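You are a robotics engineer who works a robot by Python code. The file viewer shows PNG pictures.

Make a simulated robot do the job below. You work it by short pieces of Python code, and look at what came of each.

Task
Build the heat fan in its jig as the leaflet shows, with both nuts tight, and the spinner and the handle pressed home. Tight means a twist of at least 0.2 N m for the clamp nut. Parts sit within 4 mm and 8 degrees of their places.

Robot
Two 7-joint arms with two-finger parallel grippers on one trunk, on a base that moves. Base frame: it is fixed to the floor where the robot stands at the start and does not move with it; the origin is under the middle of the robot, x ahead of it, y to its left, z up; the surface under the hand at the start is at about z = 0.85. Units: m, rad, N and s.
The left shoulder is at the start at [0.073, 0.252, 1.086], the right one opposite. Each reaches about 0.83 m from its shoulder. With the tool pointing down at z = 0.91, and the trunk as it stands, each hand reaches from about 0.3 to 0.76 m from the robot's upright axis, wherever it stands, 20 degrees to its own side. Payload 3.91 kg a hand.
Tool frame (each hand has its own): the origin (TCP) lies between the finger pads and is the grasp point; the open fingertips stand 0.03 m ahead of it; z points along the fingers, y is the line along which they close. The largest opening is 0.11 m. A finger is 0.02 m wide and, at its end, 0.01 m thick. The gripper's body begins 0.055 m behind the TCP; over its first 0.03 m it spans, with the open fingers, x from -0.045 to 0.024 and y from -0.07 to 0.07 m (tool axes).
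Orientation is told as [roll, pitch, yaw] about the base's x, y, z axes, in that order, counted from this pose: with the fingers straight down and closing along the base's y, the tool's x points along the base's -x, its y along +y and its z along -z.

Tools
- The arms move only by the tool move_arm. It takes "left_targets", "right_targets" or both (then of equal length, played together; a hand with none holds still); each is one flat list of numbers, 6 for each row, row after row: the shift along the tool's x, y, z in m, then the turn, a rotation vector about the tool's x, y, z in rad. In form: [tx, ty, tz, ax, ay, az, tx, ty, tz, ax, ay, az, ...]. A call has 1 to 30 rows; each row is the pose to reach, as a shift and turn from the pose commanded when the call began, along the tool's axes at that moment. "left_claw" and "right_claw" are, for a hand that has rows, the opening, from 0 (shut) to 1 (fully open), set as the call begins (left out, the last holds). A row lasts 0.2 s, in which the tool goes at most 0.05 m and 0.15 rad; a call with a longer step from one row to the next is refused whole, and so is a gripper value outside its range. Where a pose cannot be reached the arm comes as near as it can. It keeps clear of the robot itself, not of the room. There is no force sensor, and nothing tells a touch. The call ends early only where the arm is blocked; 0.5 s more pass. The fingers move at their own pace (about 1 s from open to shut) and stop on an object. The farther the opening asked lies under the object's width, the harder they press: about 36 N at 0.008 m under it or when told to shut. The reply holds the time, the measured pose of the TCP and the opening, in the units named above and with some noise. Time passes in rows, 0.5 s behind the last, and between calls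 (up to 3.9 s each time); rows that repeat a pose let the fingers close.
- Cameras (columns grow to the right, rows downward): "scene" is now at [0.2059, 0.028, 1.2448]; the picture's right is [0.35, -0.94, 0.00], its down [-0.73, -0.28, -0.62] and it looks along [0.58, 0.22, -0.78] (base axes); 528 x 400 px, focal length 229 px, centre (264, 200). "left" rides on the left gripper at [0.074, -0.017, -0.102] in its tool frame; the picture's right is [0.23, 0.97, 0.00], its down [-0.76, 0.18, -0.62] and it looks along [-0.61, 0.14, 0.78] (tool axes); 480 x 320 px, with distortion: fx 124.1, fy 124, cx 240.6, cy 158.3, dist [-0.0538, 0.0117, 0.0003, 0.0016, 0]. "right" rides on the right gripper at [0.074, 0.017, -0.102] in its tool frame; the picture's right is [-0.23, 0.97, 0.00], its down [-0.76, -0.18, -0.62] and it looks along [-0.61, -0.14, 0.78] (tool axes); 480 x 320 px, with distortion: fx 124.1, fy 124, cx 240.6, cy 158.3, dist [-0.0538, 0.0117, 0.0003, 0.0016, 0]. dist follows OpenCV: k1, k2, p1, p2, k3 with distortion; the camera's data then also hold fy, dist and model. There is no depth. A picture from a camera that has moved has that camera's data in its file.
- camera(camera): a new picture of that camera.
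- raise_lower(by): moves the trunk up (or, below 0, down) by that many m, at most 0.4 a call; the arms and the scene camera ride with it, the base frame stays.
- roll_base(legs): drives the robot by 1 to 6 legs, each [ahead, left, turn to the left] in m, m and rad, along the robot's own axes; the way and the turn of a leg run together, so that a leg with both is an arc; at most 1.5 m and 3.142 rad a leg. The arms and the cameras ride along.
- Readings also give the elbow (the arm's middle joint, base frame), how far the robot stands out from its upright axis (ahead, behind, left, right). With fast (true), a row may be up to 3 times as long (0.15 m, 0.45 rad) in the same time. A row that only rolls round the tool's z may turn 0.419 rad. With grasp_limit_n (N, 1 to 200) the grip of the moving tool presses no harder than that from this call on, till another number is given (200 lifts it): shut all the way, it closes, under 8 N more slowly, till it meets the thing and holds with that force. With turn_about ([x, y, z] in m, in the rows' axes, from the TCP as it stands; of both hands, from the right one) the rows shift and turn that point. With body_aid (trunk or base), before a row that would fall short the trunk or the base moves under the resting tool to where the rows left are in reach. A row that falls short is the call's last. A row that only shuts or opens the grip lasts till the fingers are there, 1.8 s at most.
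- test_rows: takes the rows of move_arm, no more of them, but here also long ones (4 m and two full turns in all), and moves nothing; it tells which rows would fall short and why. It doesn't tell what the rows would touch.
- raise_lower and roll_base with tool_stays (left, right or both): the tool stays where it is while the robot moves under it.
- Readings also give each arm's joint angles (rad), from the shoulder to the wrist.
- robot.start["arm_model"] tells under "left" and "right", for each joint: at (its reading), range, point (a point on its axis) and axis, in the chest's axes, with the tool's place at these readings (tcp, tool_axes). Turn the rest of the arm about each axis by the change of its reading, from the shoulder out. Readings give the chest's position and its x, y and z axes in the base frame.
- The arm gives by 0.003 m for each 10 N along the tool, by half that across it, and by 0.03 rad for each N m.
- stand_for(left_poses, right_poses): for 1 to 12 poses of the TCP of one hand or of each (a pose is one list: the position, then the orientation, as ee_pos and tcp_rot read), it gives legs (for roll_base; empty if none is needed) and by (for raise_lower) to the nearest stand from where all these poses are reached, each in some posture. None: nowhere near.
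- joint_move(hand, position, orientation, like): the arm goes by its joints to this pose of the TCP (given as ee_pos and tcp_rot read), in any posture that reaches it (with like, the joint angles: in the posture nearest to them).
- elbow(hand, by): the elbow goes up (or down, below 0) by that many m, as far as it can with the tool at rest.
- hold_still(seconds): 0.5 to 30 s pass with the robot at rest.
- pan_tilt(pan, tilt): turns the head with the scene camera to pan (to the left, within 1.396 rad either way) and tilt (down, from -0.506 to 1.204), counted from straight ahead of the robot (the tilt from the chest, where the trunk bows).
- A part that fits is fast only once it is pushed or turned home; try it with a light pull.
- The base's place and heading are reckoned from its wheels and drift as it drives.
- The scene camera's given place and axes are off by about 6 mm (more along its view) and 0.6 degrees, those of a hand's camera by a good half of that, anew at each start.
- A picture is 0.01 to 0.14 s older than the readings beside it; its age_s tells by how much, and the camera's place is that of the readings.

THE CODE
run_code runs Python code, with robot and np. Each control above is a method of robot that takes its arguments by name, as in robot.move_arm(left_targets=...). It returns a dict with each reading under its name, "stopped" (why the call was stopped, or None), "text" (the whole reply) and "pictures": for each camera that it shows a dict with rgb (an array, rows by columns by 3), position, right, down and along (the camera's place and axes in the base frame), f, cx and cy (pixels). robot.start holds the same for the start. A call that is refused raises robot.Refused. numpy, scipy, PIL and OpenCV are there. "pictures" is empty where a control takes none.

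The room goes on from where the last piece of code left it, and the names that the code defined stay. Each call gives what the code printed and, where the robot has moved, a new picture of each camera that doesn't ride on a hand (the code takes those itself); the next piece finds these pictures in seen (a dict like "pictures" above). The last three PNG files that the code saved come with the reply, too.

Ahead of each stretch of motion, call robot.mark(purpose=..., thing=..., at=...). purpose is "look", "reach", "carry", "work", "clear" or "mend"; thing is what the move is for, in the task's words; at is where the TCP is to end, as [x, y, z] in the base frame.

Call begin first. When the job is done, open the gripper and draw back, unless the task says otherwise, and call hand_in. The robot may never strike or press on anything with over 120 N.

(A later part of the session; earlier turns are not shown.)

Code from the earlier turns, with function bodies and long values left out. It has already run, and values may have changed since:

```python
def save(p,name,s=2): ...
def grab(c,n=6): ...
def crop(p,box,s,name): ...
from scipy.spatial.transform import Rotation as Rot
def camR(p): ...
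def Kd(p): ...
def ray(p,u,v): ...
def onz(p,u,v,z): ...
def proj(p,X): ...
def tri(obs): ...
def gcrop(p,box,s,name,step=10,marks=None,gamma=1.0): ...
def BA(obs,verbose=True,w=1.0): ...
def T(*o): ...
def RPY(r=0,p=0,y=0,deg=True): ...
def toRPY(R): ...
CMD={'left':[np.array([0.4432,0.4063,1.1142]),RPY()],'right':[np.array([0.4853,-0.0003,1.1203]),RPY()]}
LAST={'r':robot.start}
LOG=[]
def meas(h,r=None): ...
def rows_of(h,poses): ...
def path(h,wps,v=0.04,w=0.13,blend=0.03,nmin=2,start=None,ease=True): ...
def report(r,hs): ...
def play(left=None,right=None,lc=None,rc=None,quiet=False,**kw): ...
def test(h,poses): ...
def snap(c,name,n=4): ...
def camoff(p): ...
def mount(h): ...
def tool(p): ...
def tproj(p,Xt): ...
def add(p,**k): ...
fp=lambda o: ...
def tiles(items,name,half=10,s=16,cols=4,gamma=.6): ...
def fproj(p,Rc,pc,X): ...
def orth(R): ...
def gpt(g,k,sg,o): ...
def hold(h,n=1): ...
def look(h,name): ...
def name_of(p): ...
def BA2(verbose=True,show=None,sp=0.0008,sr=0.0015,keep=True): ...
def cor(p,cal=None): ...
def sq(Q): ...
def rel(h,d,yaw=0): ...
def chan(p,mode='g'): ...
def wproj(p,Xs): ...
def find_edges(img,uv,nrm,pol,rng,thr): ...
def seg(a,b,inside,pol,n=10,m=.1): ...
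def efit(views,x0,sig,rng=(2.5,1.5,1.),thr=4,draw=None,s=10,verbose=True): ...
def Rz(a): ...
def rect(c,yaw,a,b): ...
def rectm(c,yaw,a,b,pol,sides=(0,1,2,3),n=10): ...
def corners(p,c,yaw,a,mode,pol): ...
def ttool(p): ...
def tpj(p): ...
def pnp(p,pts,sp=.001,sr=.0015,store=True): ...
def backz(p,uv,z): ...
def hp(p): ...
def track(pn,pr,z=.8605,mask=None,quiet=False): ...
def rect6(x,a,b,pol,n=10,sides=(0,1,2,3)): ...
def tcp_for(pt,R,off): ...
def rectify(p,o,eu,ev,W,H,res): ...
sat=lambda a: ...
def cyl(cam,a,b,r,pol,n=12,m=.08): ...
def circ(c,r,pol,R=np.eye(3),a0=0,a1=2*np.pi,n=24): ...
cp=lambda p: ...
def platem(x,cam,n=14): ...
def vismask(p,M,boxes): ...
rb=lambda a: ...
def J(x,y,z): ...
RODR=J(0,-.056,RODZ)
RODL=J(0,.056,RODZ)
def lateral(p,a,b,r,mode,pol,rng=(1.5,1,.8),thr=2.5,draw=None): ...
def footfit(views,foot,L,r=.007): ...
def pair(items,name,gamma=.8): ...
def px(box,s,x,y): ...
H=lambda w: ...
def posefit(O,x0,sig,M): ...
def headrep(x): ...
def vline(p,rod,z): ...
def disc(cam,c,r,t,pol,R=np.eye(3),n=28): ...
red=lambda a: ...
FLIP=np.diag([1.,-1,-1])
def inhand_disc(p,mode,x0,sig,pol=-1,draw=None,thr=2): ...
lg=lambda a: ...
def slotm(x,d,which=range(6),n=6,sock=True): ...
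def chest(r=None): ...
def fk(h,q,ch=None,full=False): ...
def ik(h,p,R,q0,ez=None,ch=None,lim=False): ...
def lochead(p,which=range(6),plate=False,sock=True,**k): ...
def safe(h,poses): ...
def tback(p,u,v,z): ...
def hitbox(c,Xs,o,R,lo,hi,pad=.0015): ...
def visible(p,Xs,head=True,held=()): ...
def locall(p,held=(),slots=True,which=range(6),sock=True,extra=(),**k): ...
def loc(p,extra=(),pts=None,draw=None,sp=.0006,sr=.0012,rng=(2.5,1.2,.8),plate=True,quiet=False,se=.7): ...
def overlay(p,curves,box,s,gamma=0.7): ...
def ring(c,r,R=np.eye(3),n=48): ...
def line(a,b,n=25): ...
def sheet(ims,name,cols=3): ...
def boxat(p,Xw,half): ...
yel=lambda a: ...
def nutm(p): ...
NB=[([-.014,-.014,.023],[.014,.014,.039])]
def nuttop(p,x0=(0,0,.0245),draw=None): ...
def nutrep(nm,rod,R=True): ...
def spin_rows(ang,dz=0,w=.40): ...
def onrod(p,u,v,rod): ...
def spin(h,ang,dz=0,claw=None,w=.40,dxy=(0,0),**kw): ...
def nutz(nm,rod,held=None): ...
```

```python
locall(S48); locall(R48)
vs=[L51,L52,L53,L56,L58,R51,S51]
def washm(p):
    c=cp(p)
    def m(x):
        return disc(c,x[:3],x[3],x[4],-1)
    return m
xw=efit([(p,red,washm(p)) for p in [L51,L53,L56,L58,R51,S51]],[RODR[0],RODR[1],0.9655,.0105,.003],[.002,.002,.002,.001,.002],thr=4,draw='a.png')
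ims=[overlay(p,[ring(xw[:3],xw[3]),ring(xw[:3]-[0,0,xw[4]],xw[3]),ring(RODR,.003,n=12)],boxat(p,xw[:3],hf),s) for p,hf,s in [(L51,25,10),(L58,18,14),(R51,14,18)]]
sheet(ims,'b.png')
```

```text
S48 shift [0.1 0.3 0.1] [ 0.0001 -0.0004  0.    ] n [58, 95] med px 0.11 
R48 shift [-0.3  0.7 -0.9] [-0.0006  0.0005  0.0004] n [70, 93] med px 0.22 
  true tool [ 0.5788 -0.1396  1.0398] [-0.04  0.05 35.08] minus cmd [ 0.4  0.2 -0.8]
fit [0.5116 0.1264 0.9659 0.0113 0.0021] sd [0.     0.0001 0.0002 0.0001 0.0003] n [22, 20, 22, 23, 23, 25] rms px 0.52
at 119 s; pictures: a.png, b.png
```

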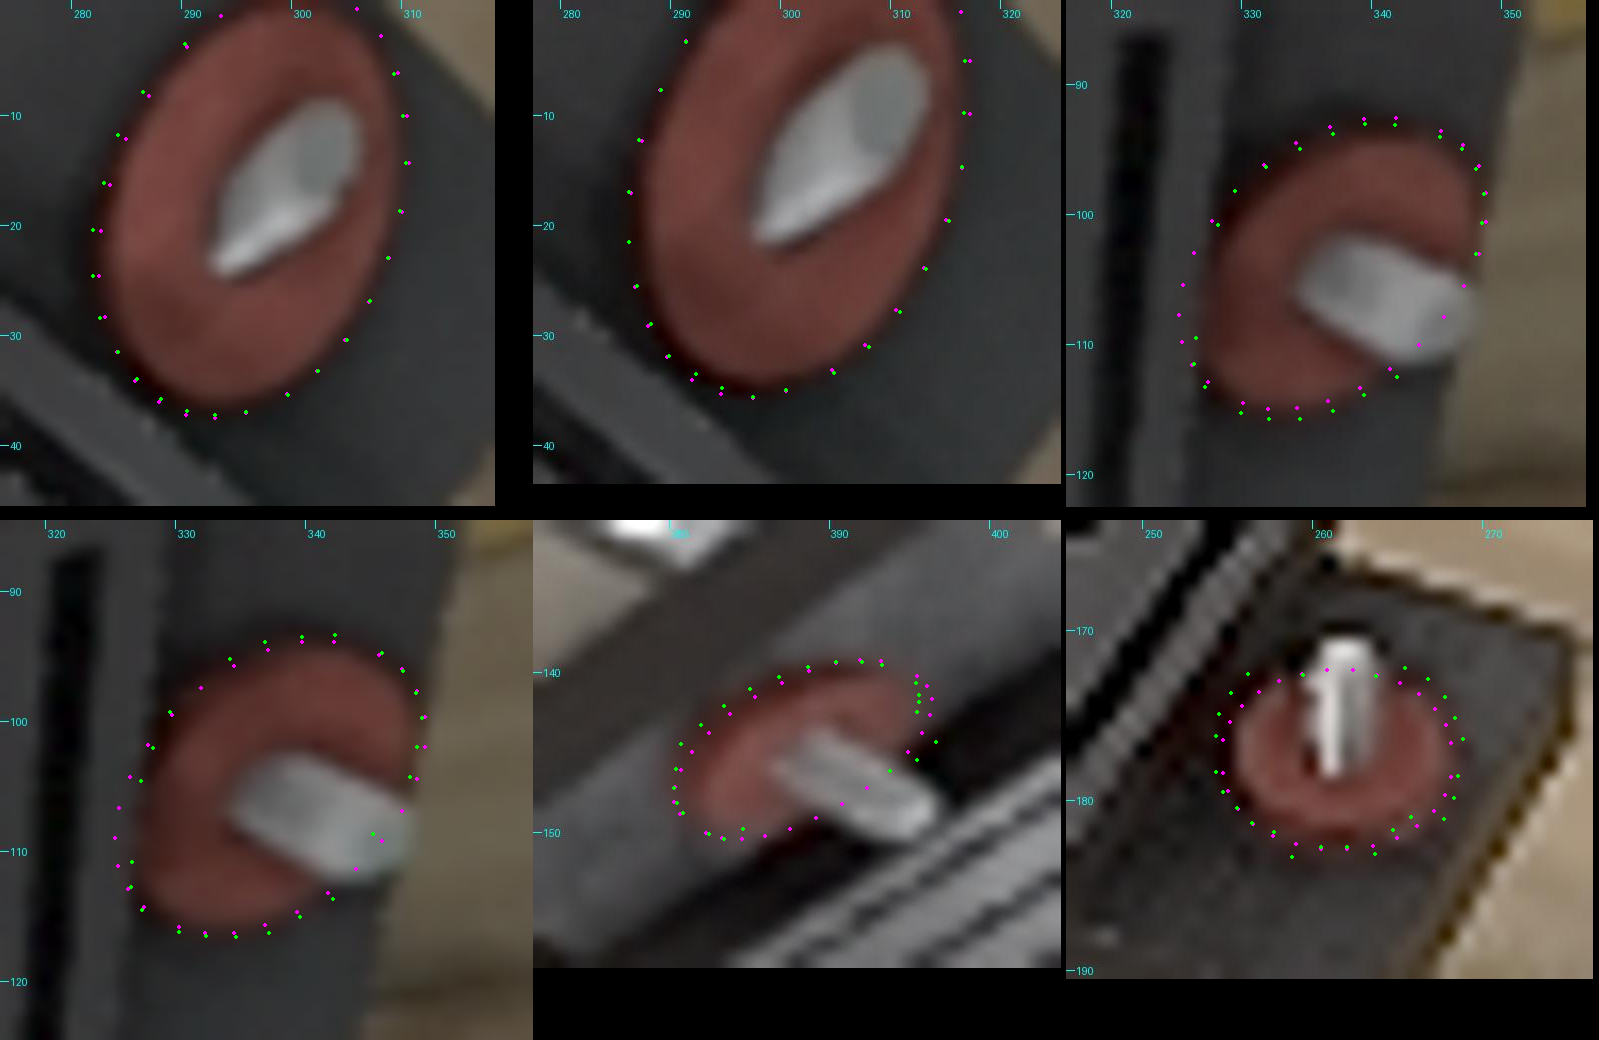

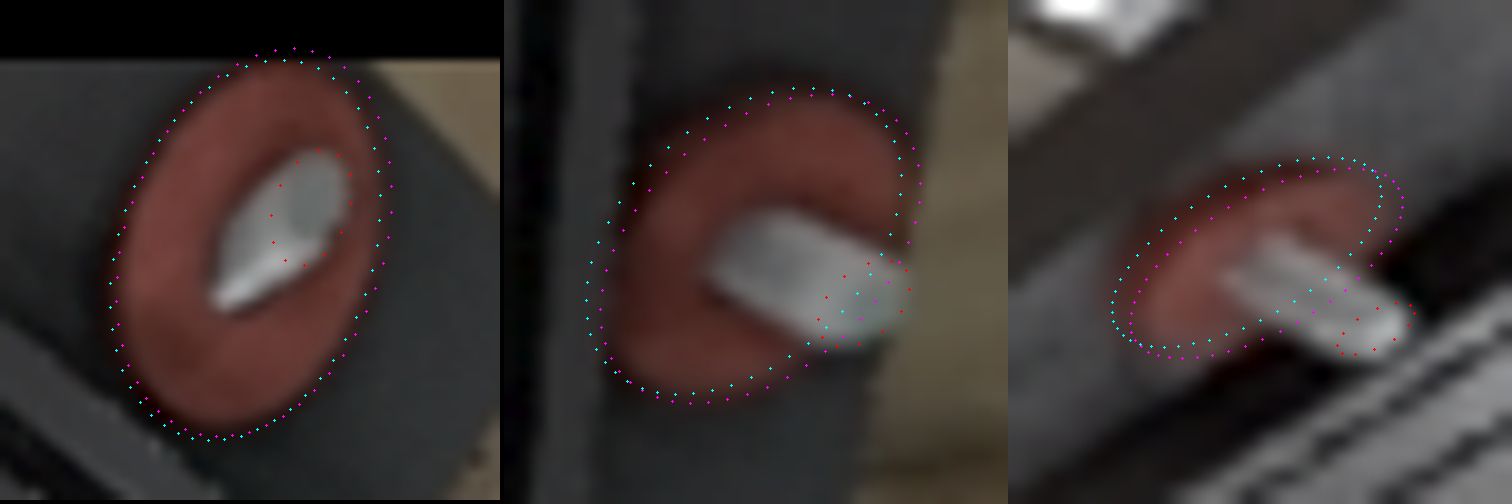

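```python
look('right','R58'); locall(R58,held=NB); snap('scene','S58'); locall(S58,held=NB)
for p in (R56,R58): print(wproj(p,RODL+[0,0,.004]),wproj(p,RODL+[0,0,.005]))
it=[(p,*wproj(p,RODL+[0.006,0,.001])[0]) for p in (R56,R58)]+[(p,*wproj(p,RODL+[-0.006,0.004,.001])[0]) for p in (S56,S58)]+[(p,*wproj(p,RODL+[0,0,.004])[0]) for p in (L56,L58)]
tiles(it[:4],'a.png',half=12,s=24,cols=2)
tiles(it[4:]+[(p,*wproj(p,RODL+[0,0,.004])[0]) for p in (L55,L57)],'b.png',half=20,s=16,cols=2)
```

```text
R58 tool [ 0.5793 -0.1402  1.0408] [-0.01  0.01 35.05] cmd-err mm [ 0.9 -0.4  0.2] rot [-0.0003  0.0001  0.0008]
R58 shift [-0.7  0.7 -0.7] [-0.001   0.0003  0.0002] n [69, 89] med px 0.23 
  true tool [ 0.5786 -0.1395  1.04  ] [-0.05  0.06 35.06] minus cmd [ 0.2  0.3 -0.6]
S58 shift [0.1 0.2 0.2] [ 0.     -0.0003 -0.0002] n [58, 88] med px 0.09 
[[425.4872 170.5913]] [[426.1314 170.9506]]
[[426.3778 170.857 ]] [[427.0303 171.2188]]
at 119 s; pictures: a.png, b.png
```

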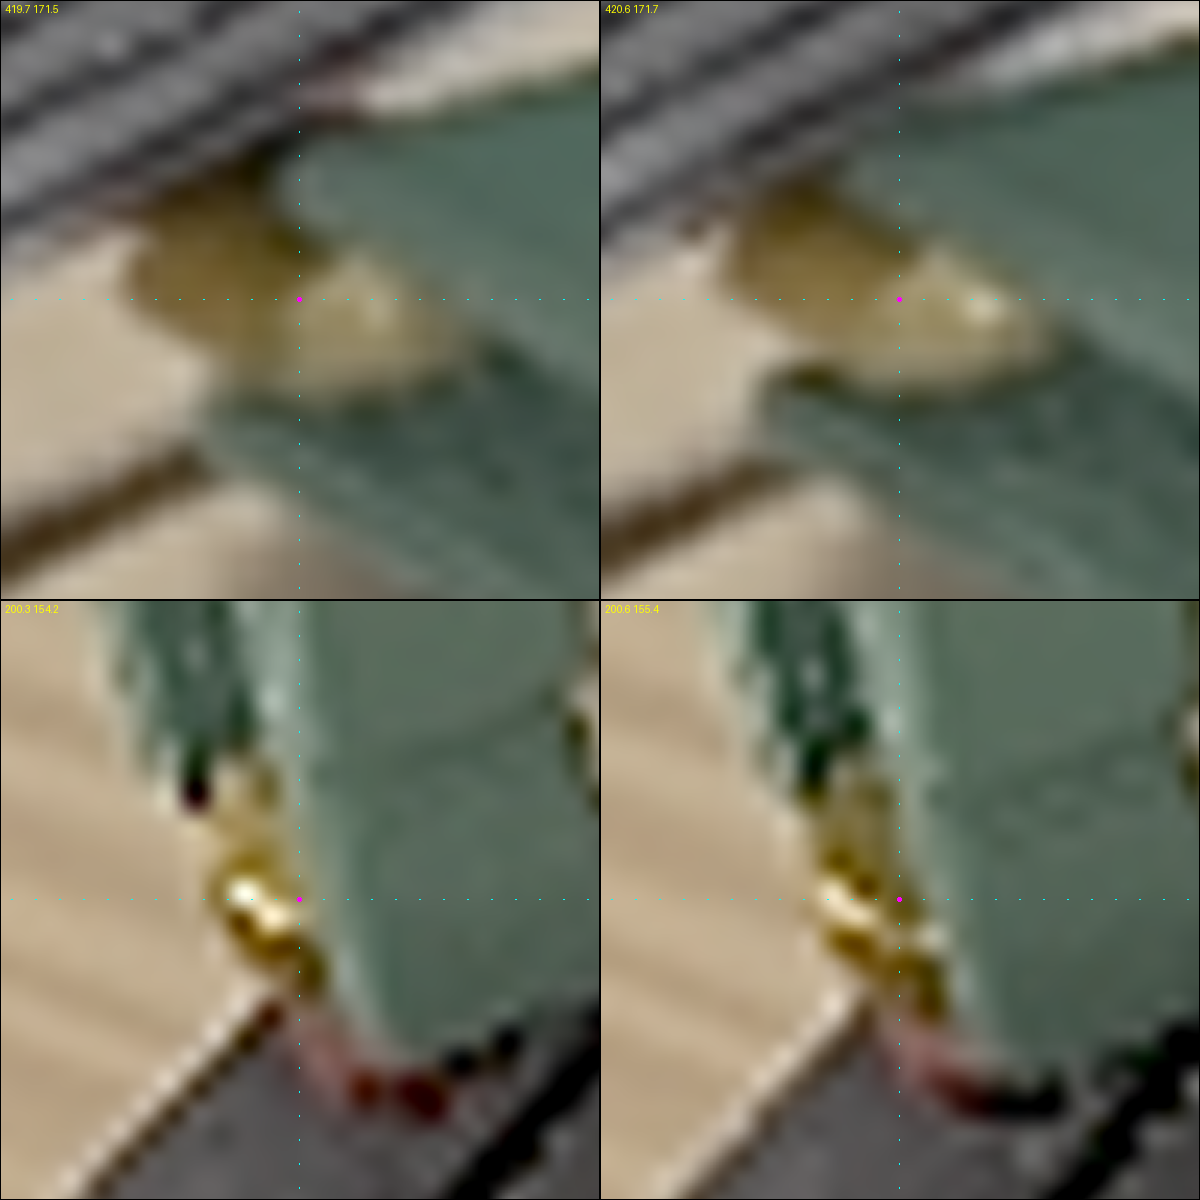

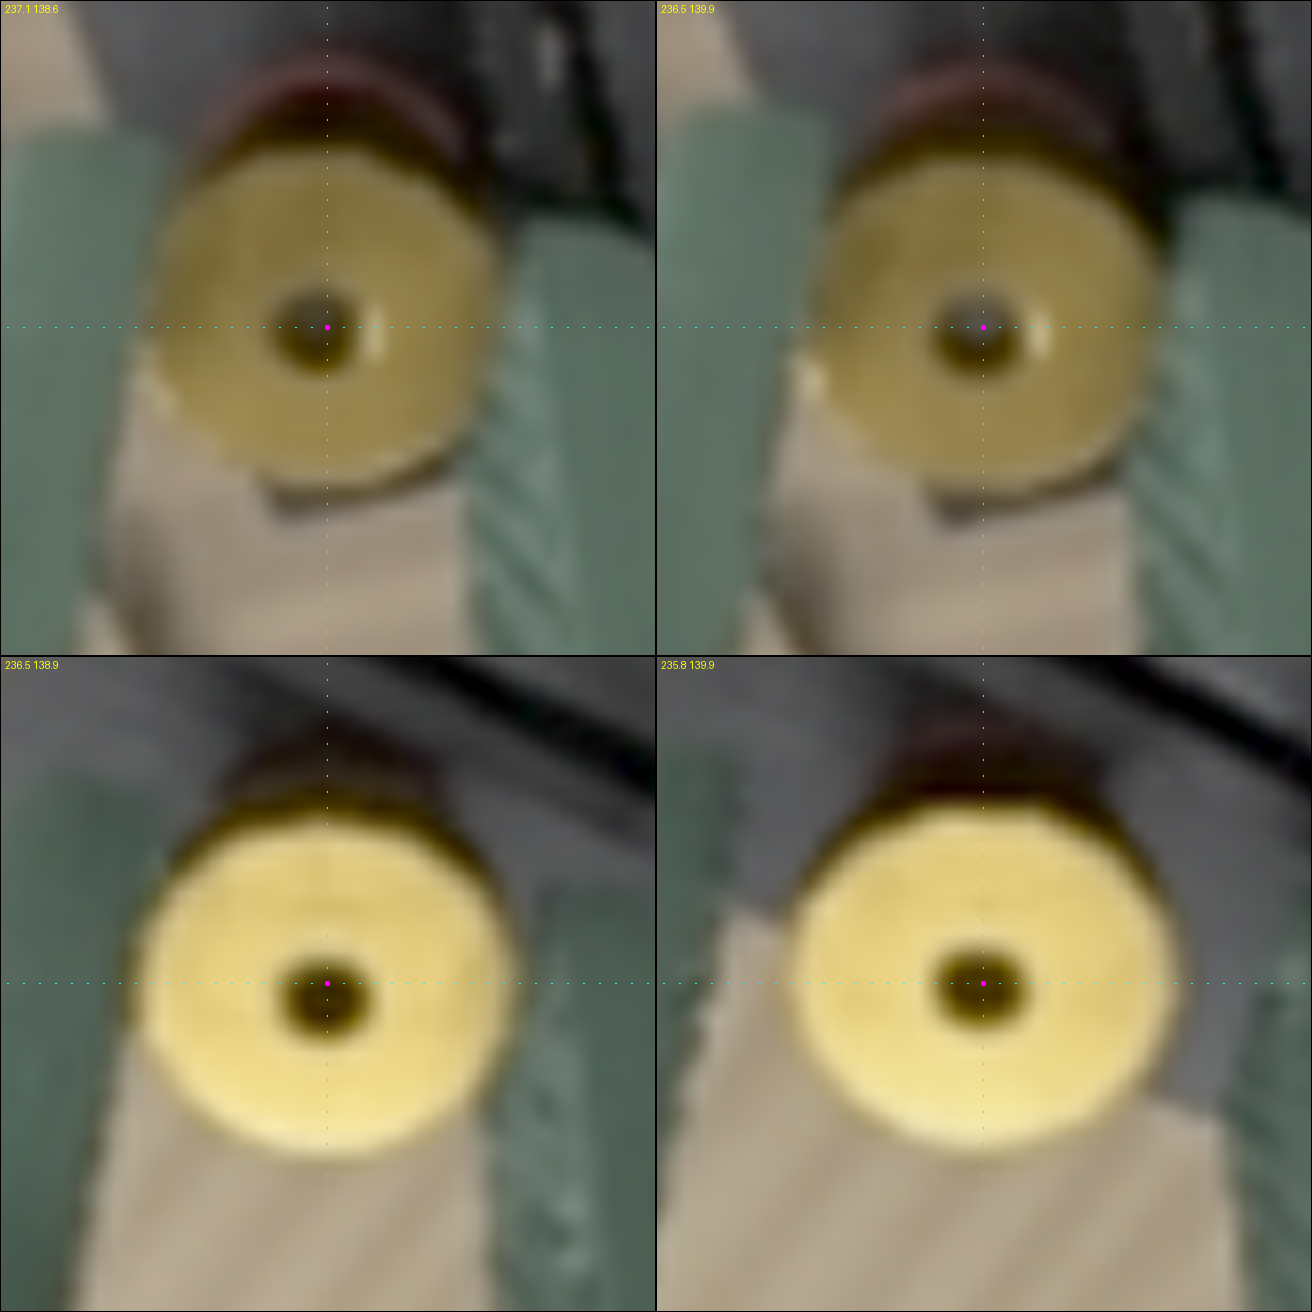

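```python
spin('left',-5.5,0,claw=0.036,dxy=(0.0003,0))
nutz('59',RODL); look('right','R59'); locall(R59,held=NB,quiet=True)
spin('left',5.5,0.0003,claw=0)
nutz('60',RODL); look('right','R60'); locall(R60,held=NB,quiet=True)
it=[(p,*wproj(p,RODL+[0.006,0,.001])[0]) for p in (R56,R58,R60)]+[(p,*wproj(p,RODL+[0,0,.004])[0]) for p in (L56,L58,L60)]
tiles(it,'a.png',half=12,s=20,cols=3)
```

```text
left pos [0.5205 0.2364 1.0047] err mm [-0.6 -0.8 -0.7] rot err [-0.001  0.004 -0.   ] open 0.0364 q [-0.473, 2.302, 1.173, 1.936, 1.934, -1.484, 2.751]
t 123.2 stopped None chest [0.1043, -0.0002, 1.1002] base [0.0497, -0.0034, 0.0]
L59 tool [0.5213 0.2393 1.0071] [ 0.2  -0.04 99.97] cmd-err mm [0.2 2.1 1.7] rot [ 0.0001  0.0036 -0.0006]
L59 shift [-1.  -1.6 -2.1] [ 0.      0.0004 -0.0003] n [6, 90] med px 0.19 
  true tool [0.5202 0.2377 1.0051] [ 0.22 -0.05 99.95] minus cmd [-0.9  0.5 -0.3]
in tool [-0.4 -0.2 24.3] world [0.5203 0.2381 0.9808] on rod z 0.9815 miss 0.1 yaw lag deg -0.05
R59 tool [ 0.5792 -0.1401  1.0408] [-0.02  0.01 35.05] cmd-err mm [ 0.8 -0.3  0.2] rot [-0.0003 -0.0001  0.0009]
left pos [0.5214 0.2375 1.0046] err mm [ 0.3  0.3 -0.5] rot err [ 0.001 -0.002  0.004] open 0.0233 q [-0.728, 2.262, 1.529, 1.936, 1.817, -1.681, -2.684]
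t 127.4 stopped None chest [0.1059, 0.0001, 1.0943] base [0.0497, -0.0035, 0.0]
L60 tool [0.5222 0.2368 1.0045] [ -0.19   0.12 145.14] cmd-err mm [ 1.1 -0.4 -0.6] rot [ 0.0014 -0.0036  0.0047]
L60 shift [-1.9  0.7 -0.3] [-0.0002  0.0009 -0.0002] n [34, 83] med px 0.16 
  true tool [0.5203 0.2375 1.0043] [ -0.15   0.08 145.13] minus cmd [-0.8  0.3 -0.8]
in tool [ 0.2 -0.6 23.2] world [0.5208 0.2379 0.9811] on rod z 0.9804 miss 0.5 yaw lag deg 0.26
R60 tool [ 0.5792 -0.1401  1.0409] [-0.02 -0.   35.05] cmd-err mm [ 0.8 -0.3  0.3] rot [-0.0002 -0.0002  0.0008]
at 127 s; pictures: scene, a.png
```

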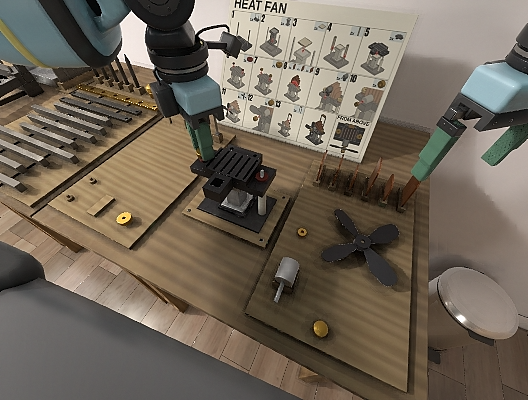

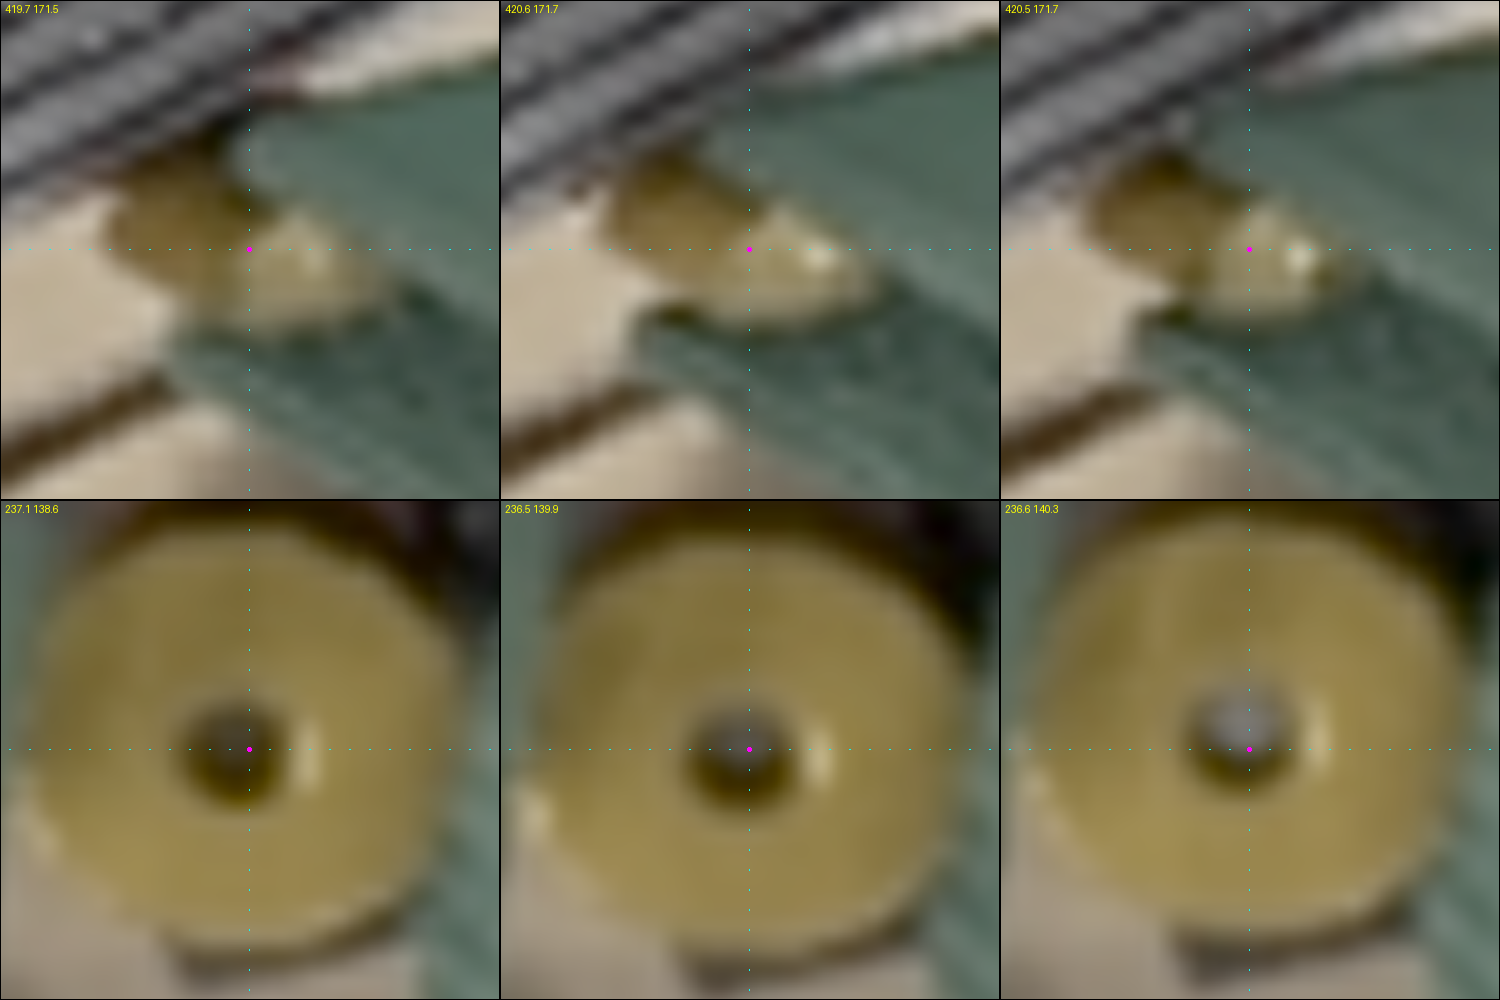

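```python
spin('left',-5.5,0,claw=0.036)
nutz('61',RODL); look('right','R61'); locall(R61,held=NB,quiet=True)
spin('left',5.5,0.0002,claw=0)
nutz('62',RODL); look('right','R62'); locall(R62,held=NB,quiet=True)
it=[(p,*wproj(p,RODL+[0.006,0,.001])[0]) for p in (R58,R60,R62)]+[(p,*wproj(p,RODL+[0,0,.004])[0]) for p in (L58,L60,L62)]
tiles(it,'a.png',half=12,s=20,cols=3)
```

```text
left pos [0.5202 0.237  1.0047] err mm [-0.9 -0.2 -0.4] rot err [0.002 0.    0.009] open 0.0364 q [-0.349, 2.337, 1.044, 1.939, 1.998, -1.417, 2.73]
t 131.3 stopped None chest [0.1047, 0.0003, 1.0944] base [0.0497, -0.0034, 0.0]
L61 tool [0.5194 0.2371 1.0055] [ -0.03  -0.06 100.46] cmd-err mm [-1.7 -0.1  0.4] rot [ 0.0011 -0.0004  0.0081]
L61 shift [-0.2  0.5 -1.3] [ 0.0001  0.0004 -0.0004] n [6, 91] med px 0.18 
  true tool [0.5192 0.2376 1.0042] [ -0.01  -0.06 100.44] minus cmd [-1.9  0.4 -0.9]
in tool [-0.  -1.1 23.9] world [0.5202 0.2379 0.9803] on rod z 0.9807 miss 0.0 yaw lag deg 0.44
R61 tool [ 0.5792 -0.14    1.0408] [-0.02  0.   35.06] cmd-err mm [ 0.8 -0.2  0.2] rot [-0.0003 -0.0002  0.001 ]
left pos [0.52   0.2372 1.0038] err mm [-1.1  0.  -1.1] rot err [ 0.002 -0.003  0.005] open 0.0234 q [-0.73, 2.26, 1.517, 1.939, 1.815, -1.669, -2.686]
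t 135.7 stopped None chest [0.1064, 0.0001, 1.0979] base [0.0497, -0.0035, 0.0]
L62 tool [0.5223 0.238  1.0049] [ -0.14   0.16 145.15] cmd-err mm [1.2 0.8 0. ] rot [ 0.0004 -0.0037  0.0048]
L62 shift [-2.2 -0.6 -1.2] [-0.0003  0.0005 -0.0003] n [33, 84] med px 0.15 
  true tool [0.5201 0.2374 1.0037] [ -0.11   0.15 145.13] minus cmd [-1.   0.2 -1.2]
in tool [ 0.2 -0.8 22.5] world [0.5209 0.2379 0.9812] on rod z 0.9805 miss 0.5 yaw lag deg 0.26
R62 tool [ 0.5793 -0.1401  1.0408] [-0.01  0.01 35.04] cmd-err mm [ 0.9 -0.3  0.2] rot [-0.0002 -0.      0.0008]
at 136 s; pictures: scene, a.png
```

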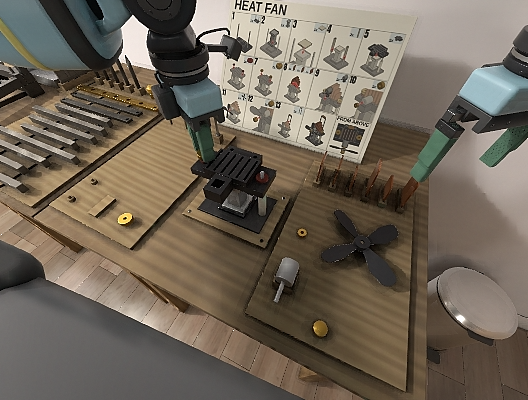

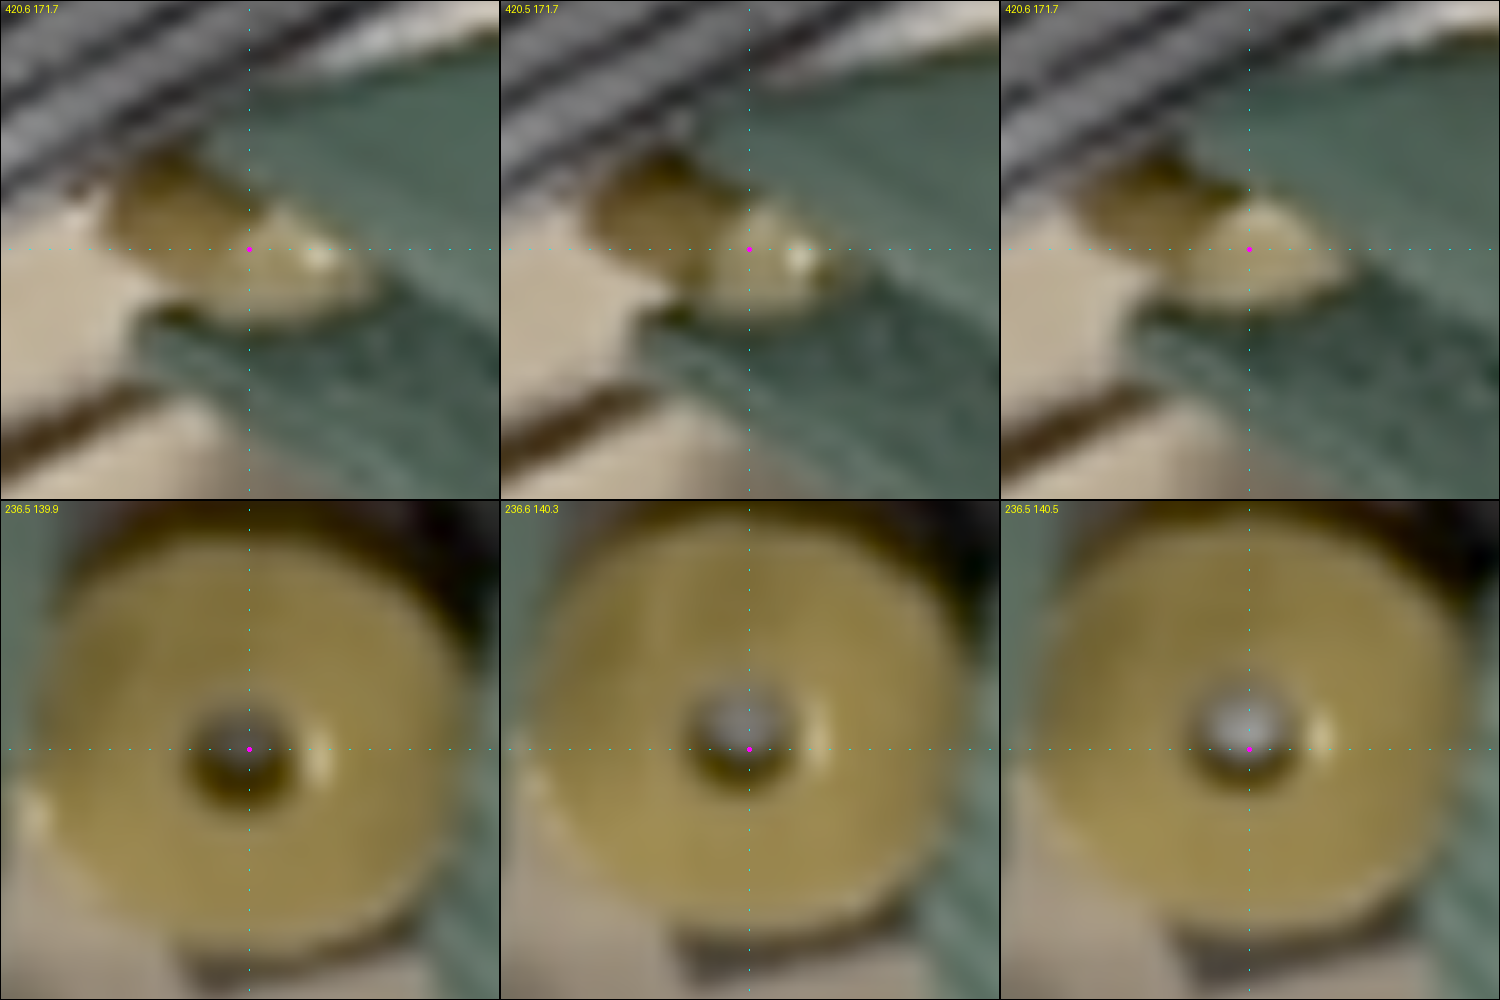

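```python
spin('left',-5.5,0,claw=0.036)
nutz('63',RODL); look('right','R63'); locall(R63,held=NB,quiet=True)
spin('left',5.5,0.0,claw=0)
nutz('64',RODL); look('right','R64'); locall(R64,held=NB,quiet=True)
it=[(p,*wproj(p,RODL+[0.006,0,.001])[0]) for p in (R60,R62,R64)]+[(p,*wproj(p,RODL+[0,0,.004])[0]) for p in (L60,L62,L64)]
tiles(it,'a.png',half=12,s=20,cols=3)
```

```text
left pos [0.5203 0.2372 1.0049] err mm [-0.8  0.  -0. ] rot err [0.    0.004 0.004] open 0.0364 q [-0.342, 2.34, 1.037, 1.932, 2.005, -1.415, 2.716]
t 140.2 stopped None chest [0.1069, 0.0001, 1.0936] base [0.0497, -0.0034, 0.0]
L63 tool [0.5216 0.238  1.0052] [  0.16   0.06 100.15] cmd-err mm [0.5 0.8 0.3] rot [-0.0014  0.0026  0.0027]
L63 shift [-1.5 -0.2 -0.6] [ 0.0001  0.0006 -0.0004] n [6, 92] med px 0.17 
  true tool [0.52   0.2378 1.0046] [  0.19   0.05 100.13] minus cmd [-1.1  0.6 -0.3]
in tool [-0.1 -0.4 25.5] world [0.5203 0.2379 0.9791] on rod z 0.9795 miss 0.1 yaw lag deg 0.13
R63 tool [ 0.5792 -0.1402  1.0409] [-0.02 -0.   35.05] cmd-err mm [ 0.8 -0.4  0.3] rot [-0.0002 -0.0002  0.0008]
left pos [0.5212 0.2374 1.0037] err mm [ 0.1  0.2 -1.2] rot err [ 0.003 -0.001 -0.004] open 0.0243 q [-0.695, 2.265, 1.503, 1.936, 1.834, -1.674, -2.695]
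t 144.7 stopped None chest [0.1068, 0.0005, 1.0906] base [0.0497, -0.0035, 0.0]
L64 tool [0.5215 0.2379 1.0036] [ -0.18  -0.05 144.61] cmd-err mm [ 0.4  0.7 -1.3] rot [ 0.0031 -0.001  -0.0045]
L64 shift [-1.  -0.7 -0.1] [-0.0006  0.0009  0.0002] n [34, 84] med px 0.15 
  true tool [0.5204 0.2372 1.0035] [ -0.12  -0.08 144.62] minus cmd [-0.7 -0.  -1.4]
in tool [ 0.7 -0.8 23. ] world [0.5214 0.2375 0.9805] on rod z 0.9786 miss 0.4 yaw lag deg -0.25
R64 tool [ 0.5795 -0.14    1.0408] [-0.03  0.02 35.05] cmd-err mm [ 1.1 -0.2  0.2] rot [-0.0006  0.      0.0008]
at 145 s; pictures: scene, a.png
```

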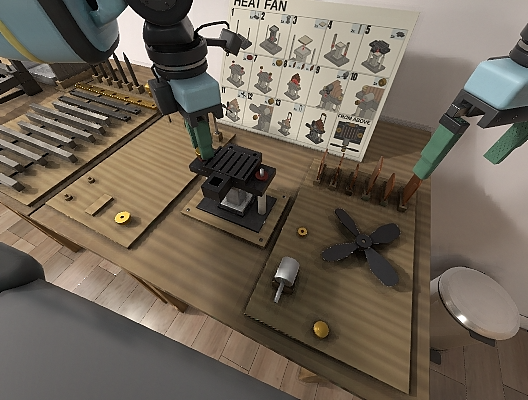

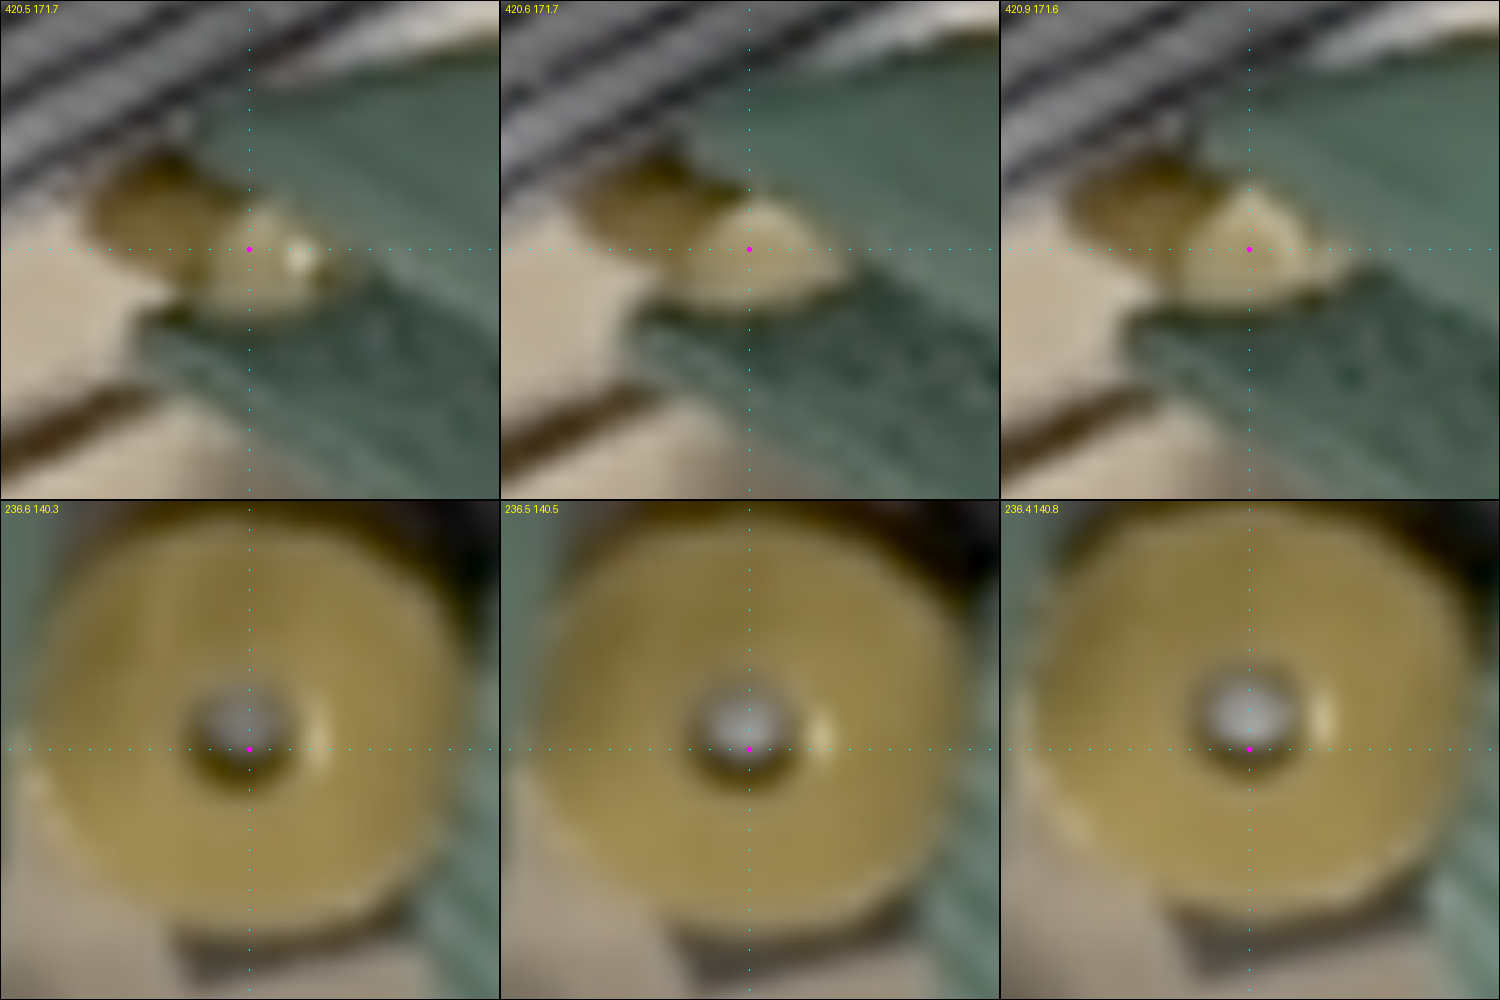

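```python
def nudge(h,ang,n=3,**kw):
    p,R=CMD[h]; rows=[float(x) for k in np.linspace(1/n,1,n) for x in (0,0,0,0,0,ang*k)]
    r=robot.move_arm(**{h+'_targets':rows},**kw); LAST['r']=r; CMD[h]=[p,R@Rot.from_rotvec([0,0,ang]).as_matrix()]
    if r['stopped']: print('STOPPED',r['text'])
    report(r,[h]); return r
nudge('left',0.06)
nutz('65',RODL)
```

```text
left pos [0.5209 0.2376 1.0038] err mm [-0.2  0.4 -1.1] rot err [ 0.001 -0.001  0.003] open 0.0241 q [-0.695, 2.264, 1.504, 1.934, 1.836, -1.674, -2.749]
t 145.5 stopped None chest [0.1066, 0.0004, 1.0906] base [0.0497, -0.0034, 0.0]
L65 tool [0.5212 0.2387 1.0029] [ -0.06   0.03 141.68] cmd-err mm [ 0.1  1.5 -2. ] rot [ 0.0005 -0.001   0.0042]
L65 shift [-0.8 -1.3  0.5] [-0.0007  0.0007  0.0006] n [33, 86] med px 0.18 
  true tool [0.5203 0.2373 1.0034] [ -0.     0.02 141.72] minus cmd [-0.8  0.1 -1.5]
in tool [ 0.5 -0.7 23.8] world [0.5212 0.2375 0.9796] on rod z 0.9782 miss 0.3 yaw lag deg 0.28
at 146 s; pictures: scene
```

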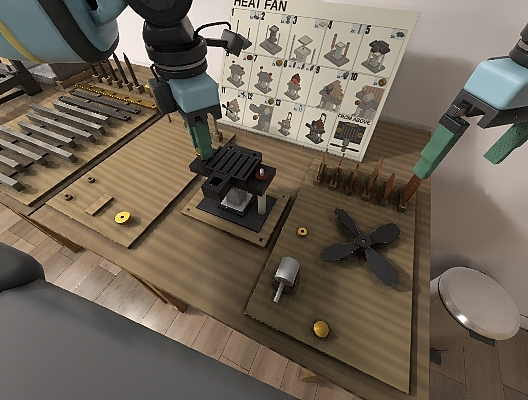

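```python
nudge('left',0.17,n=3)
nutz('66',RODL)
it=[(p,*wproj(p,RODL+[0,0,.002])[0]) for p in (L64,L65,L66)]
tiles(it,'a.png',half=15,s=16,cols=3)
```

```text
left pos [0.5209 0.2376 1.0041] err mm [-0.2  0.4 -0.8] rot err [-0.002 -0.002  0.006] open 0.0233 q [-0.696, 2.262, 1.506, 1.934, 1.836, -1.674, -2.916]
t 146.7 stopped None chest [0.1064, 0.0003, 1.0906] base [0.0497, -0.0034, 0.0]
L66 tool [0.5224 0.2375 1.0051] [ -0.     0.21 132.15] cmd-err mm [1.3 0.3 0.2] rot [-0.0027 -0.0025  0.008 ]
L66 shift [-2.2  0.  -1.3] [-0.0002  0.0018 -0.0001] n [32, 86] med px 0.18 
  true tool [0.52   0.2375 1.004 ] [  0.08   0.15 132.15] minus cmd [-1.1  0.3 -0.9]
in tool [-0.2 -0.5 25.2] world [0.5203 0.2379 0.9788] on rod z 0.9790 miss 0.2 yaw lag deg 0.45
at 147 s; pictures: scene, a.png
```

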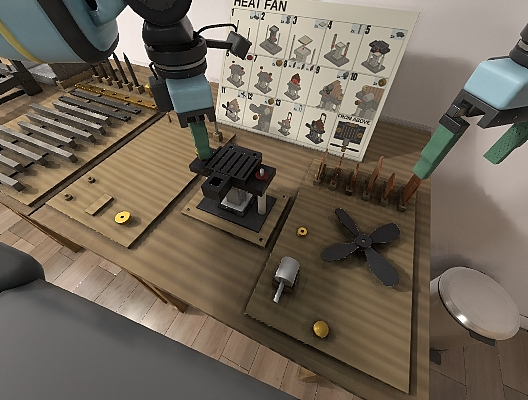

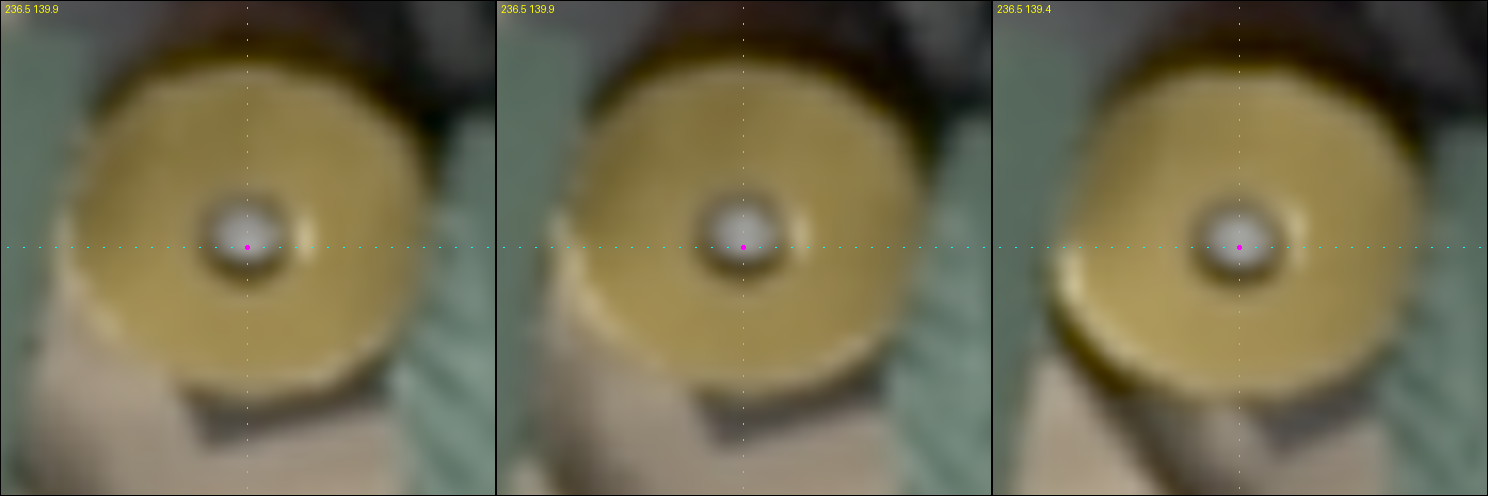

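```python
spin('left',-np.pi/2,0,claw=0.036)
play(left=hold('left'),lc=0)
nutz('67',RODL)
nudge('left',0.10,n=2); nutz('68',RODL)
```

```text
left pos [0.5197 0.2363 1.0046] err mm [-1.4 -0.9 -0.3] rot err [-0.001 -0.002  0.005] open 0.0363 q [-0.599, 2.271, 1.386, 1.937, 1.876, -1.609, -1.363]
t 148.8 stopped None chest [0.1064, 0.0002, 1.0904] base [0.0497, -0.0035, 0.0]
left pos [0.5194 0.2366 1.0044] err mm [-1.7 -0.6 -0.5] rot err [-0.001 -0.002  0.005] open 0.0235 q [-0.599, 2.269, 1.386, 1.939, 1.876, -1.609, -1.363]
t 149.8 stopped None chest [0.1064, 0.0003, 1.0904] base [0.0497, -0.0034, 0.0]
L67 tool [0.5193 0.2367 1.0048] [   0.04    0.14 -137.98] cmd-err mm [-1.8 -0.5 -0.1] rot [ 0.0011 -0.0022  0.0056]
L67 shift [ 0.2 -1.1 -0.4] [-0.0012 -0.0002  0.0002] n [40, 14] med px 0.17 
  true tool [0.5196 0.2355 1.0045] [   0.09    0.1  -137.97] minus cmd [-1.5 -1.7 -0.4]
in tool [ 2.6 -0.9 23.5] world [0.521  0.2379 0.981 ] on rod z 0.9799 miss 0.4 yaw lag deg 0.33
left pos [0.5198 0.2382 1.0039] err mm [-1.3  1.  -1. ] rot err [-0.001  0.002  0.013] open 0.0238 q [-0.6, 2.269, 1.388, 1.934, 1.876, -1.611, -1.459]
t 150.5 stopped None chest [0.1065, 0.0003, 1.0904] base [0.0497, -0.0034, 0.0]
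L68 tool [0.5205 0.2396 1.0058] [   0.02   -0.04 -143.27] cmd-err mm [-0.6  2.4  0.9] rot [-0.0006  0.0004  0.0133]
L68 shift [ 0.1 -2.8 -0.9] [-0.0019 -0.0001  0.0008] n [39, 17] med px 0.27 
  true tool [0.5206 0.2365 1.005 ] [   0.11   -0.1  -143.23] minus cmd [-0.5 -0.7  0.1]
in tool [ 2.3 -1.  23.3] world [0.5219 0.2386 0.9816] on rod z 0.9784 miss 0.5 yaw lag deg 0.81
at 151 s; pictures: scene
```

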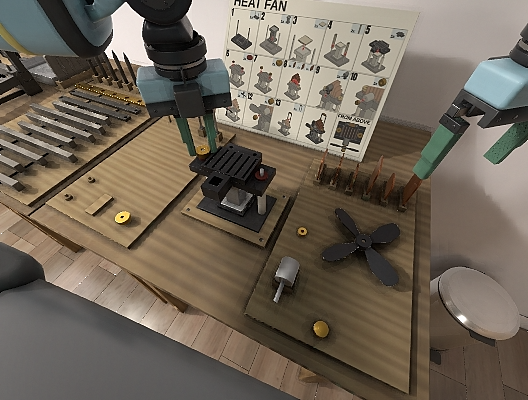

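```python
nudge('left',0.10,n=2); nutz('69',RODL)
```

```text
left pos [0.5196 0.2382 1.0039] err mm [-1.5  1.  -1. ] rot err [0.    0.    0.012] open 0.0244 q [-0.614, 2.269, 1.41, 1.932, 1.873, -1.627, -1.557]
t 151.2 stopped None chest [0.1069, -0.0005, 1.0888] base [0.0497, -0.0034, 0.0]
L69 tool [0.5212 0.2378 1.0055] [   0.01   -0.03 -149.1 ] cmd-err mm [0.1 0.6 0.6] rot [-0.0004  0.0004  0.0116]
L69 shift [-0.9 -1.3 -1.2] [-0.0013  0.0002  0.0006] n [38, 25] med px 0.19 
  true tool [0.5203 0.2363 1.0044] [   0.07   -0.08 -149.07] minus cmd [-0.8 -0.9 -0.5]
in tool [ 2.3 -1.  23.6] world [0.5218 0.2383 0.9808] on rod z 0.9781 miss 0.5 yaw lag deg 0.70
at 151 s; pictures: scene
```

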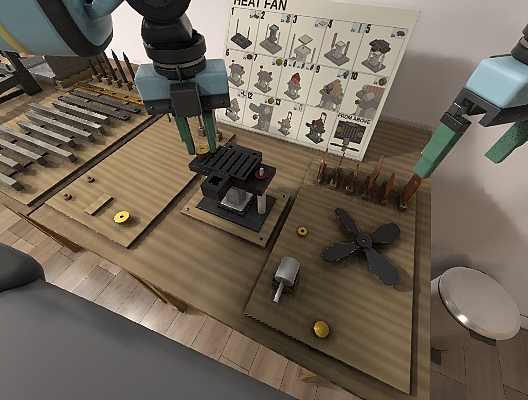

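```python
nudge('left',0.69,n=5,left_claw=0.0,grasp_limit_n=200); nutz('70',RODL)
```

```text
left pos [0.5197 0.2387 1.0039] err mm [-1.4  1.5 -1. ] rot err [-0.002  0.002  0.014] open 0.0229 q [-0.661, 2.264, 1.461, 1.934, 1.85, -1.649, -2.238]
t 152.6 stopped None chest [0.1056, -0.0011, 1.091] base [0.0497, -0.0034, 0.0]
L70 tool [0.5216 0.2382 1.0058] [  0.04  -0.03 171.52] cmd-err mm [0.5 1.  0.9] rot [-0.0007  0.0007  0.0143]
L70 shift [-1.4 -0.5 -1.1] [-0.0006  0.0005  0.0006] n [33, 62] med px 0.20 
  true tool [0.5202 0.2376 1.0047] [  0.08  -0.05 171.56] minus cmd [-0.9  0.4 -0.2]
in tool [ 0.7 -0.6 26.2] world [0.521  0.2381 0.9786] on rod z 0.9773 miss 0.4 yaw lag deg 0.85
at 153 s; pictures: scene
```

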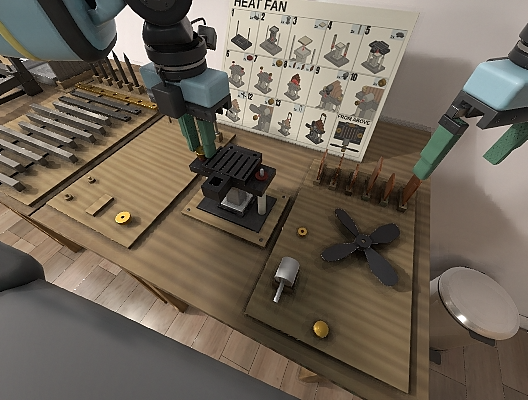

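```python
def rows_of(h,poses):
    p0,R0_=CMD[h]; out=[]; prev=np.zeros(3)
    for p,R in poses:
        v=Rot.from_matrix(R0_.T@R).as_rotvec(); a=np.linalg.norm(v)
        if a>1e-6:
            v=min([v*(1+k*2*np.pi/a) for k in (-1,0,1)],key=lambda c:np.linalg.norm(c-prev))
        prev=v; out+=list(R0_.T@(p-p0))+list(v)
    return [float(x) for x in out]
c=CMD['left'][0].copy(); y0=np.degrees(toRPY(CMD['left'][1])[2])-360; print(y0)
N1=np.array([0.4008,0.3653,0.8745]); hov=N1+[0,0,0.0244+0.011]
go=path('left',[(c+[0,0,0.025],RPY(0,0,y0+20)),((0.47,0.30,1.025),RPY(0,0,-100)),((0.4008,0.3653,0.965),RPY(0,0,-35)),(hov,RPY(0,0,-30))],v=.04,w=.3,blend=.025)
hv=np.array([RODR[0],RODR[1],1.0225])
back=path('left',[(hov+[0,0,0.05],None),((0.43,0.29,1.03),RPY(0,0,20)),(hv+[-0.003,0.006,0.018],RPY(0,0,95)),(hv,RPY(0,0,100))],v=.04,w=.3,blend=.025,start=go[-1])
turn=[(hv-[0,0,0.017],RPY(0,0,100-k)) for k in np.arange(0,316,45)]
print(len(go),len(back))
allp=go[::-1][::2][::-1]+back[::-1][::2][::-1]+turn; print(len(allp))
print(robot.test_rows(left_targets=rows_of('left',allp))['text'])
for ez in (1.16,1.2,1.24): print(ik('left',hv-[0,0,.017],RPY(0,0,0),np.array([-0.6,2.4,1.4,1.9,1.85,-1.6,1.]),ez=ez))
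```

```text
-189.29806037660498
12 11
20
every row is in reach
(array([-0.7551,  2.5452,  1.5879,  1.8895,  1.8398, -1.6606,  1.3066]), np.float64(1.824318648695015e-06))
(array([-0.5914,  2.5566,  1.3872,  1.8894,  1.9344, -1.5214,  1.2611]), np.float64(1.1707118817174275e-06))
(array([-0.4292,  2.5968,  1.1857,  1.8894,  2.0419, -1.3813,  1.1986]), np.float64(1.2459549141006414e-06))
at 153 s; pictures: scene
```

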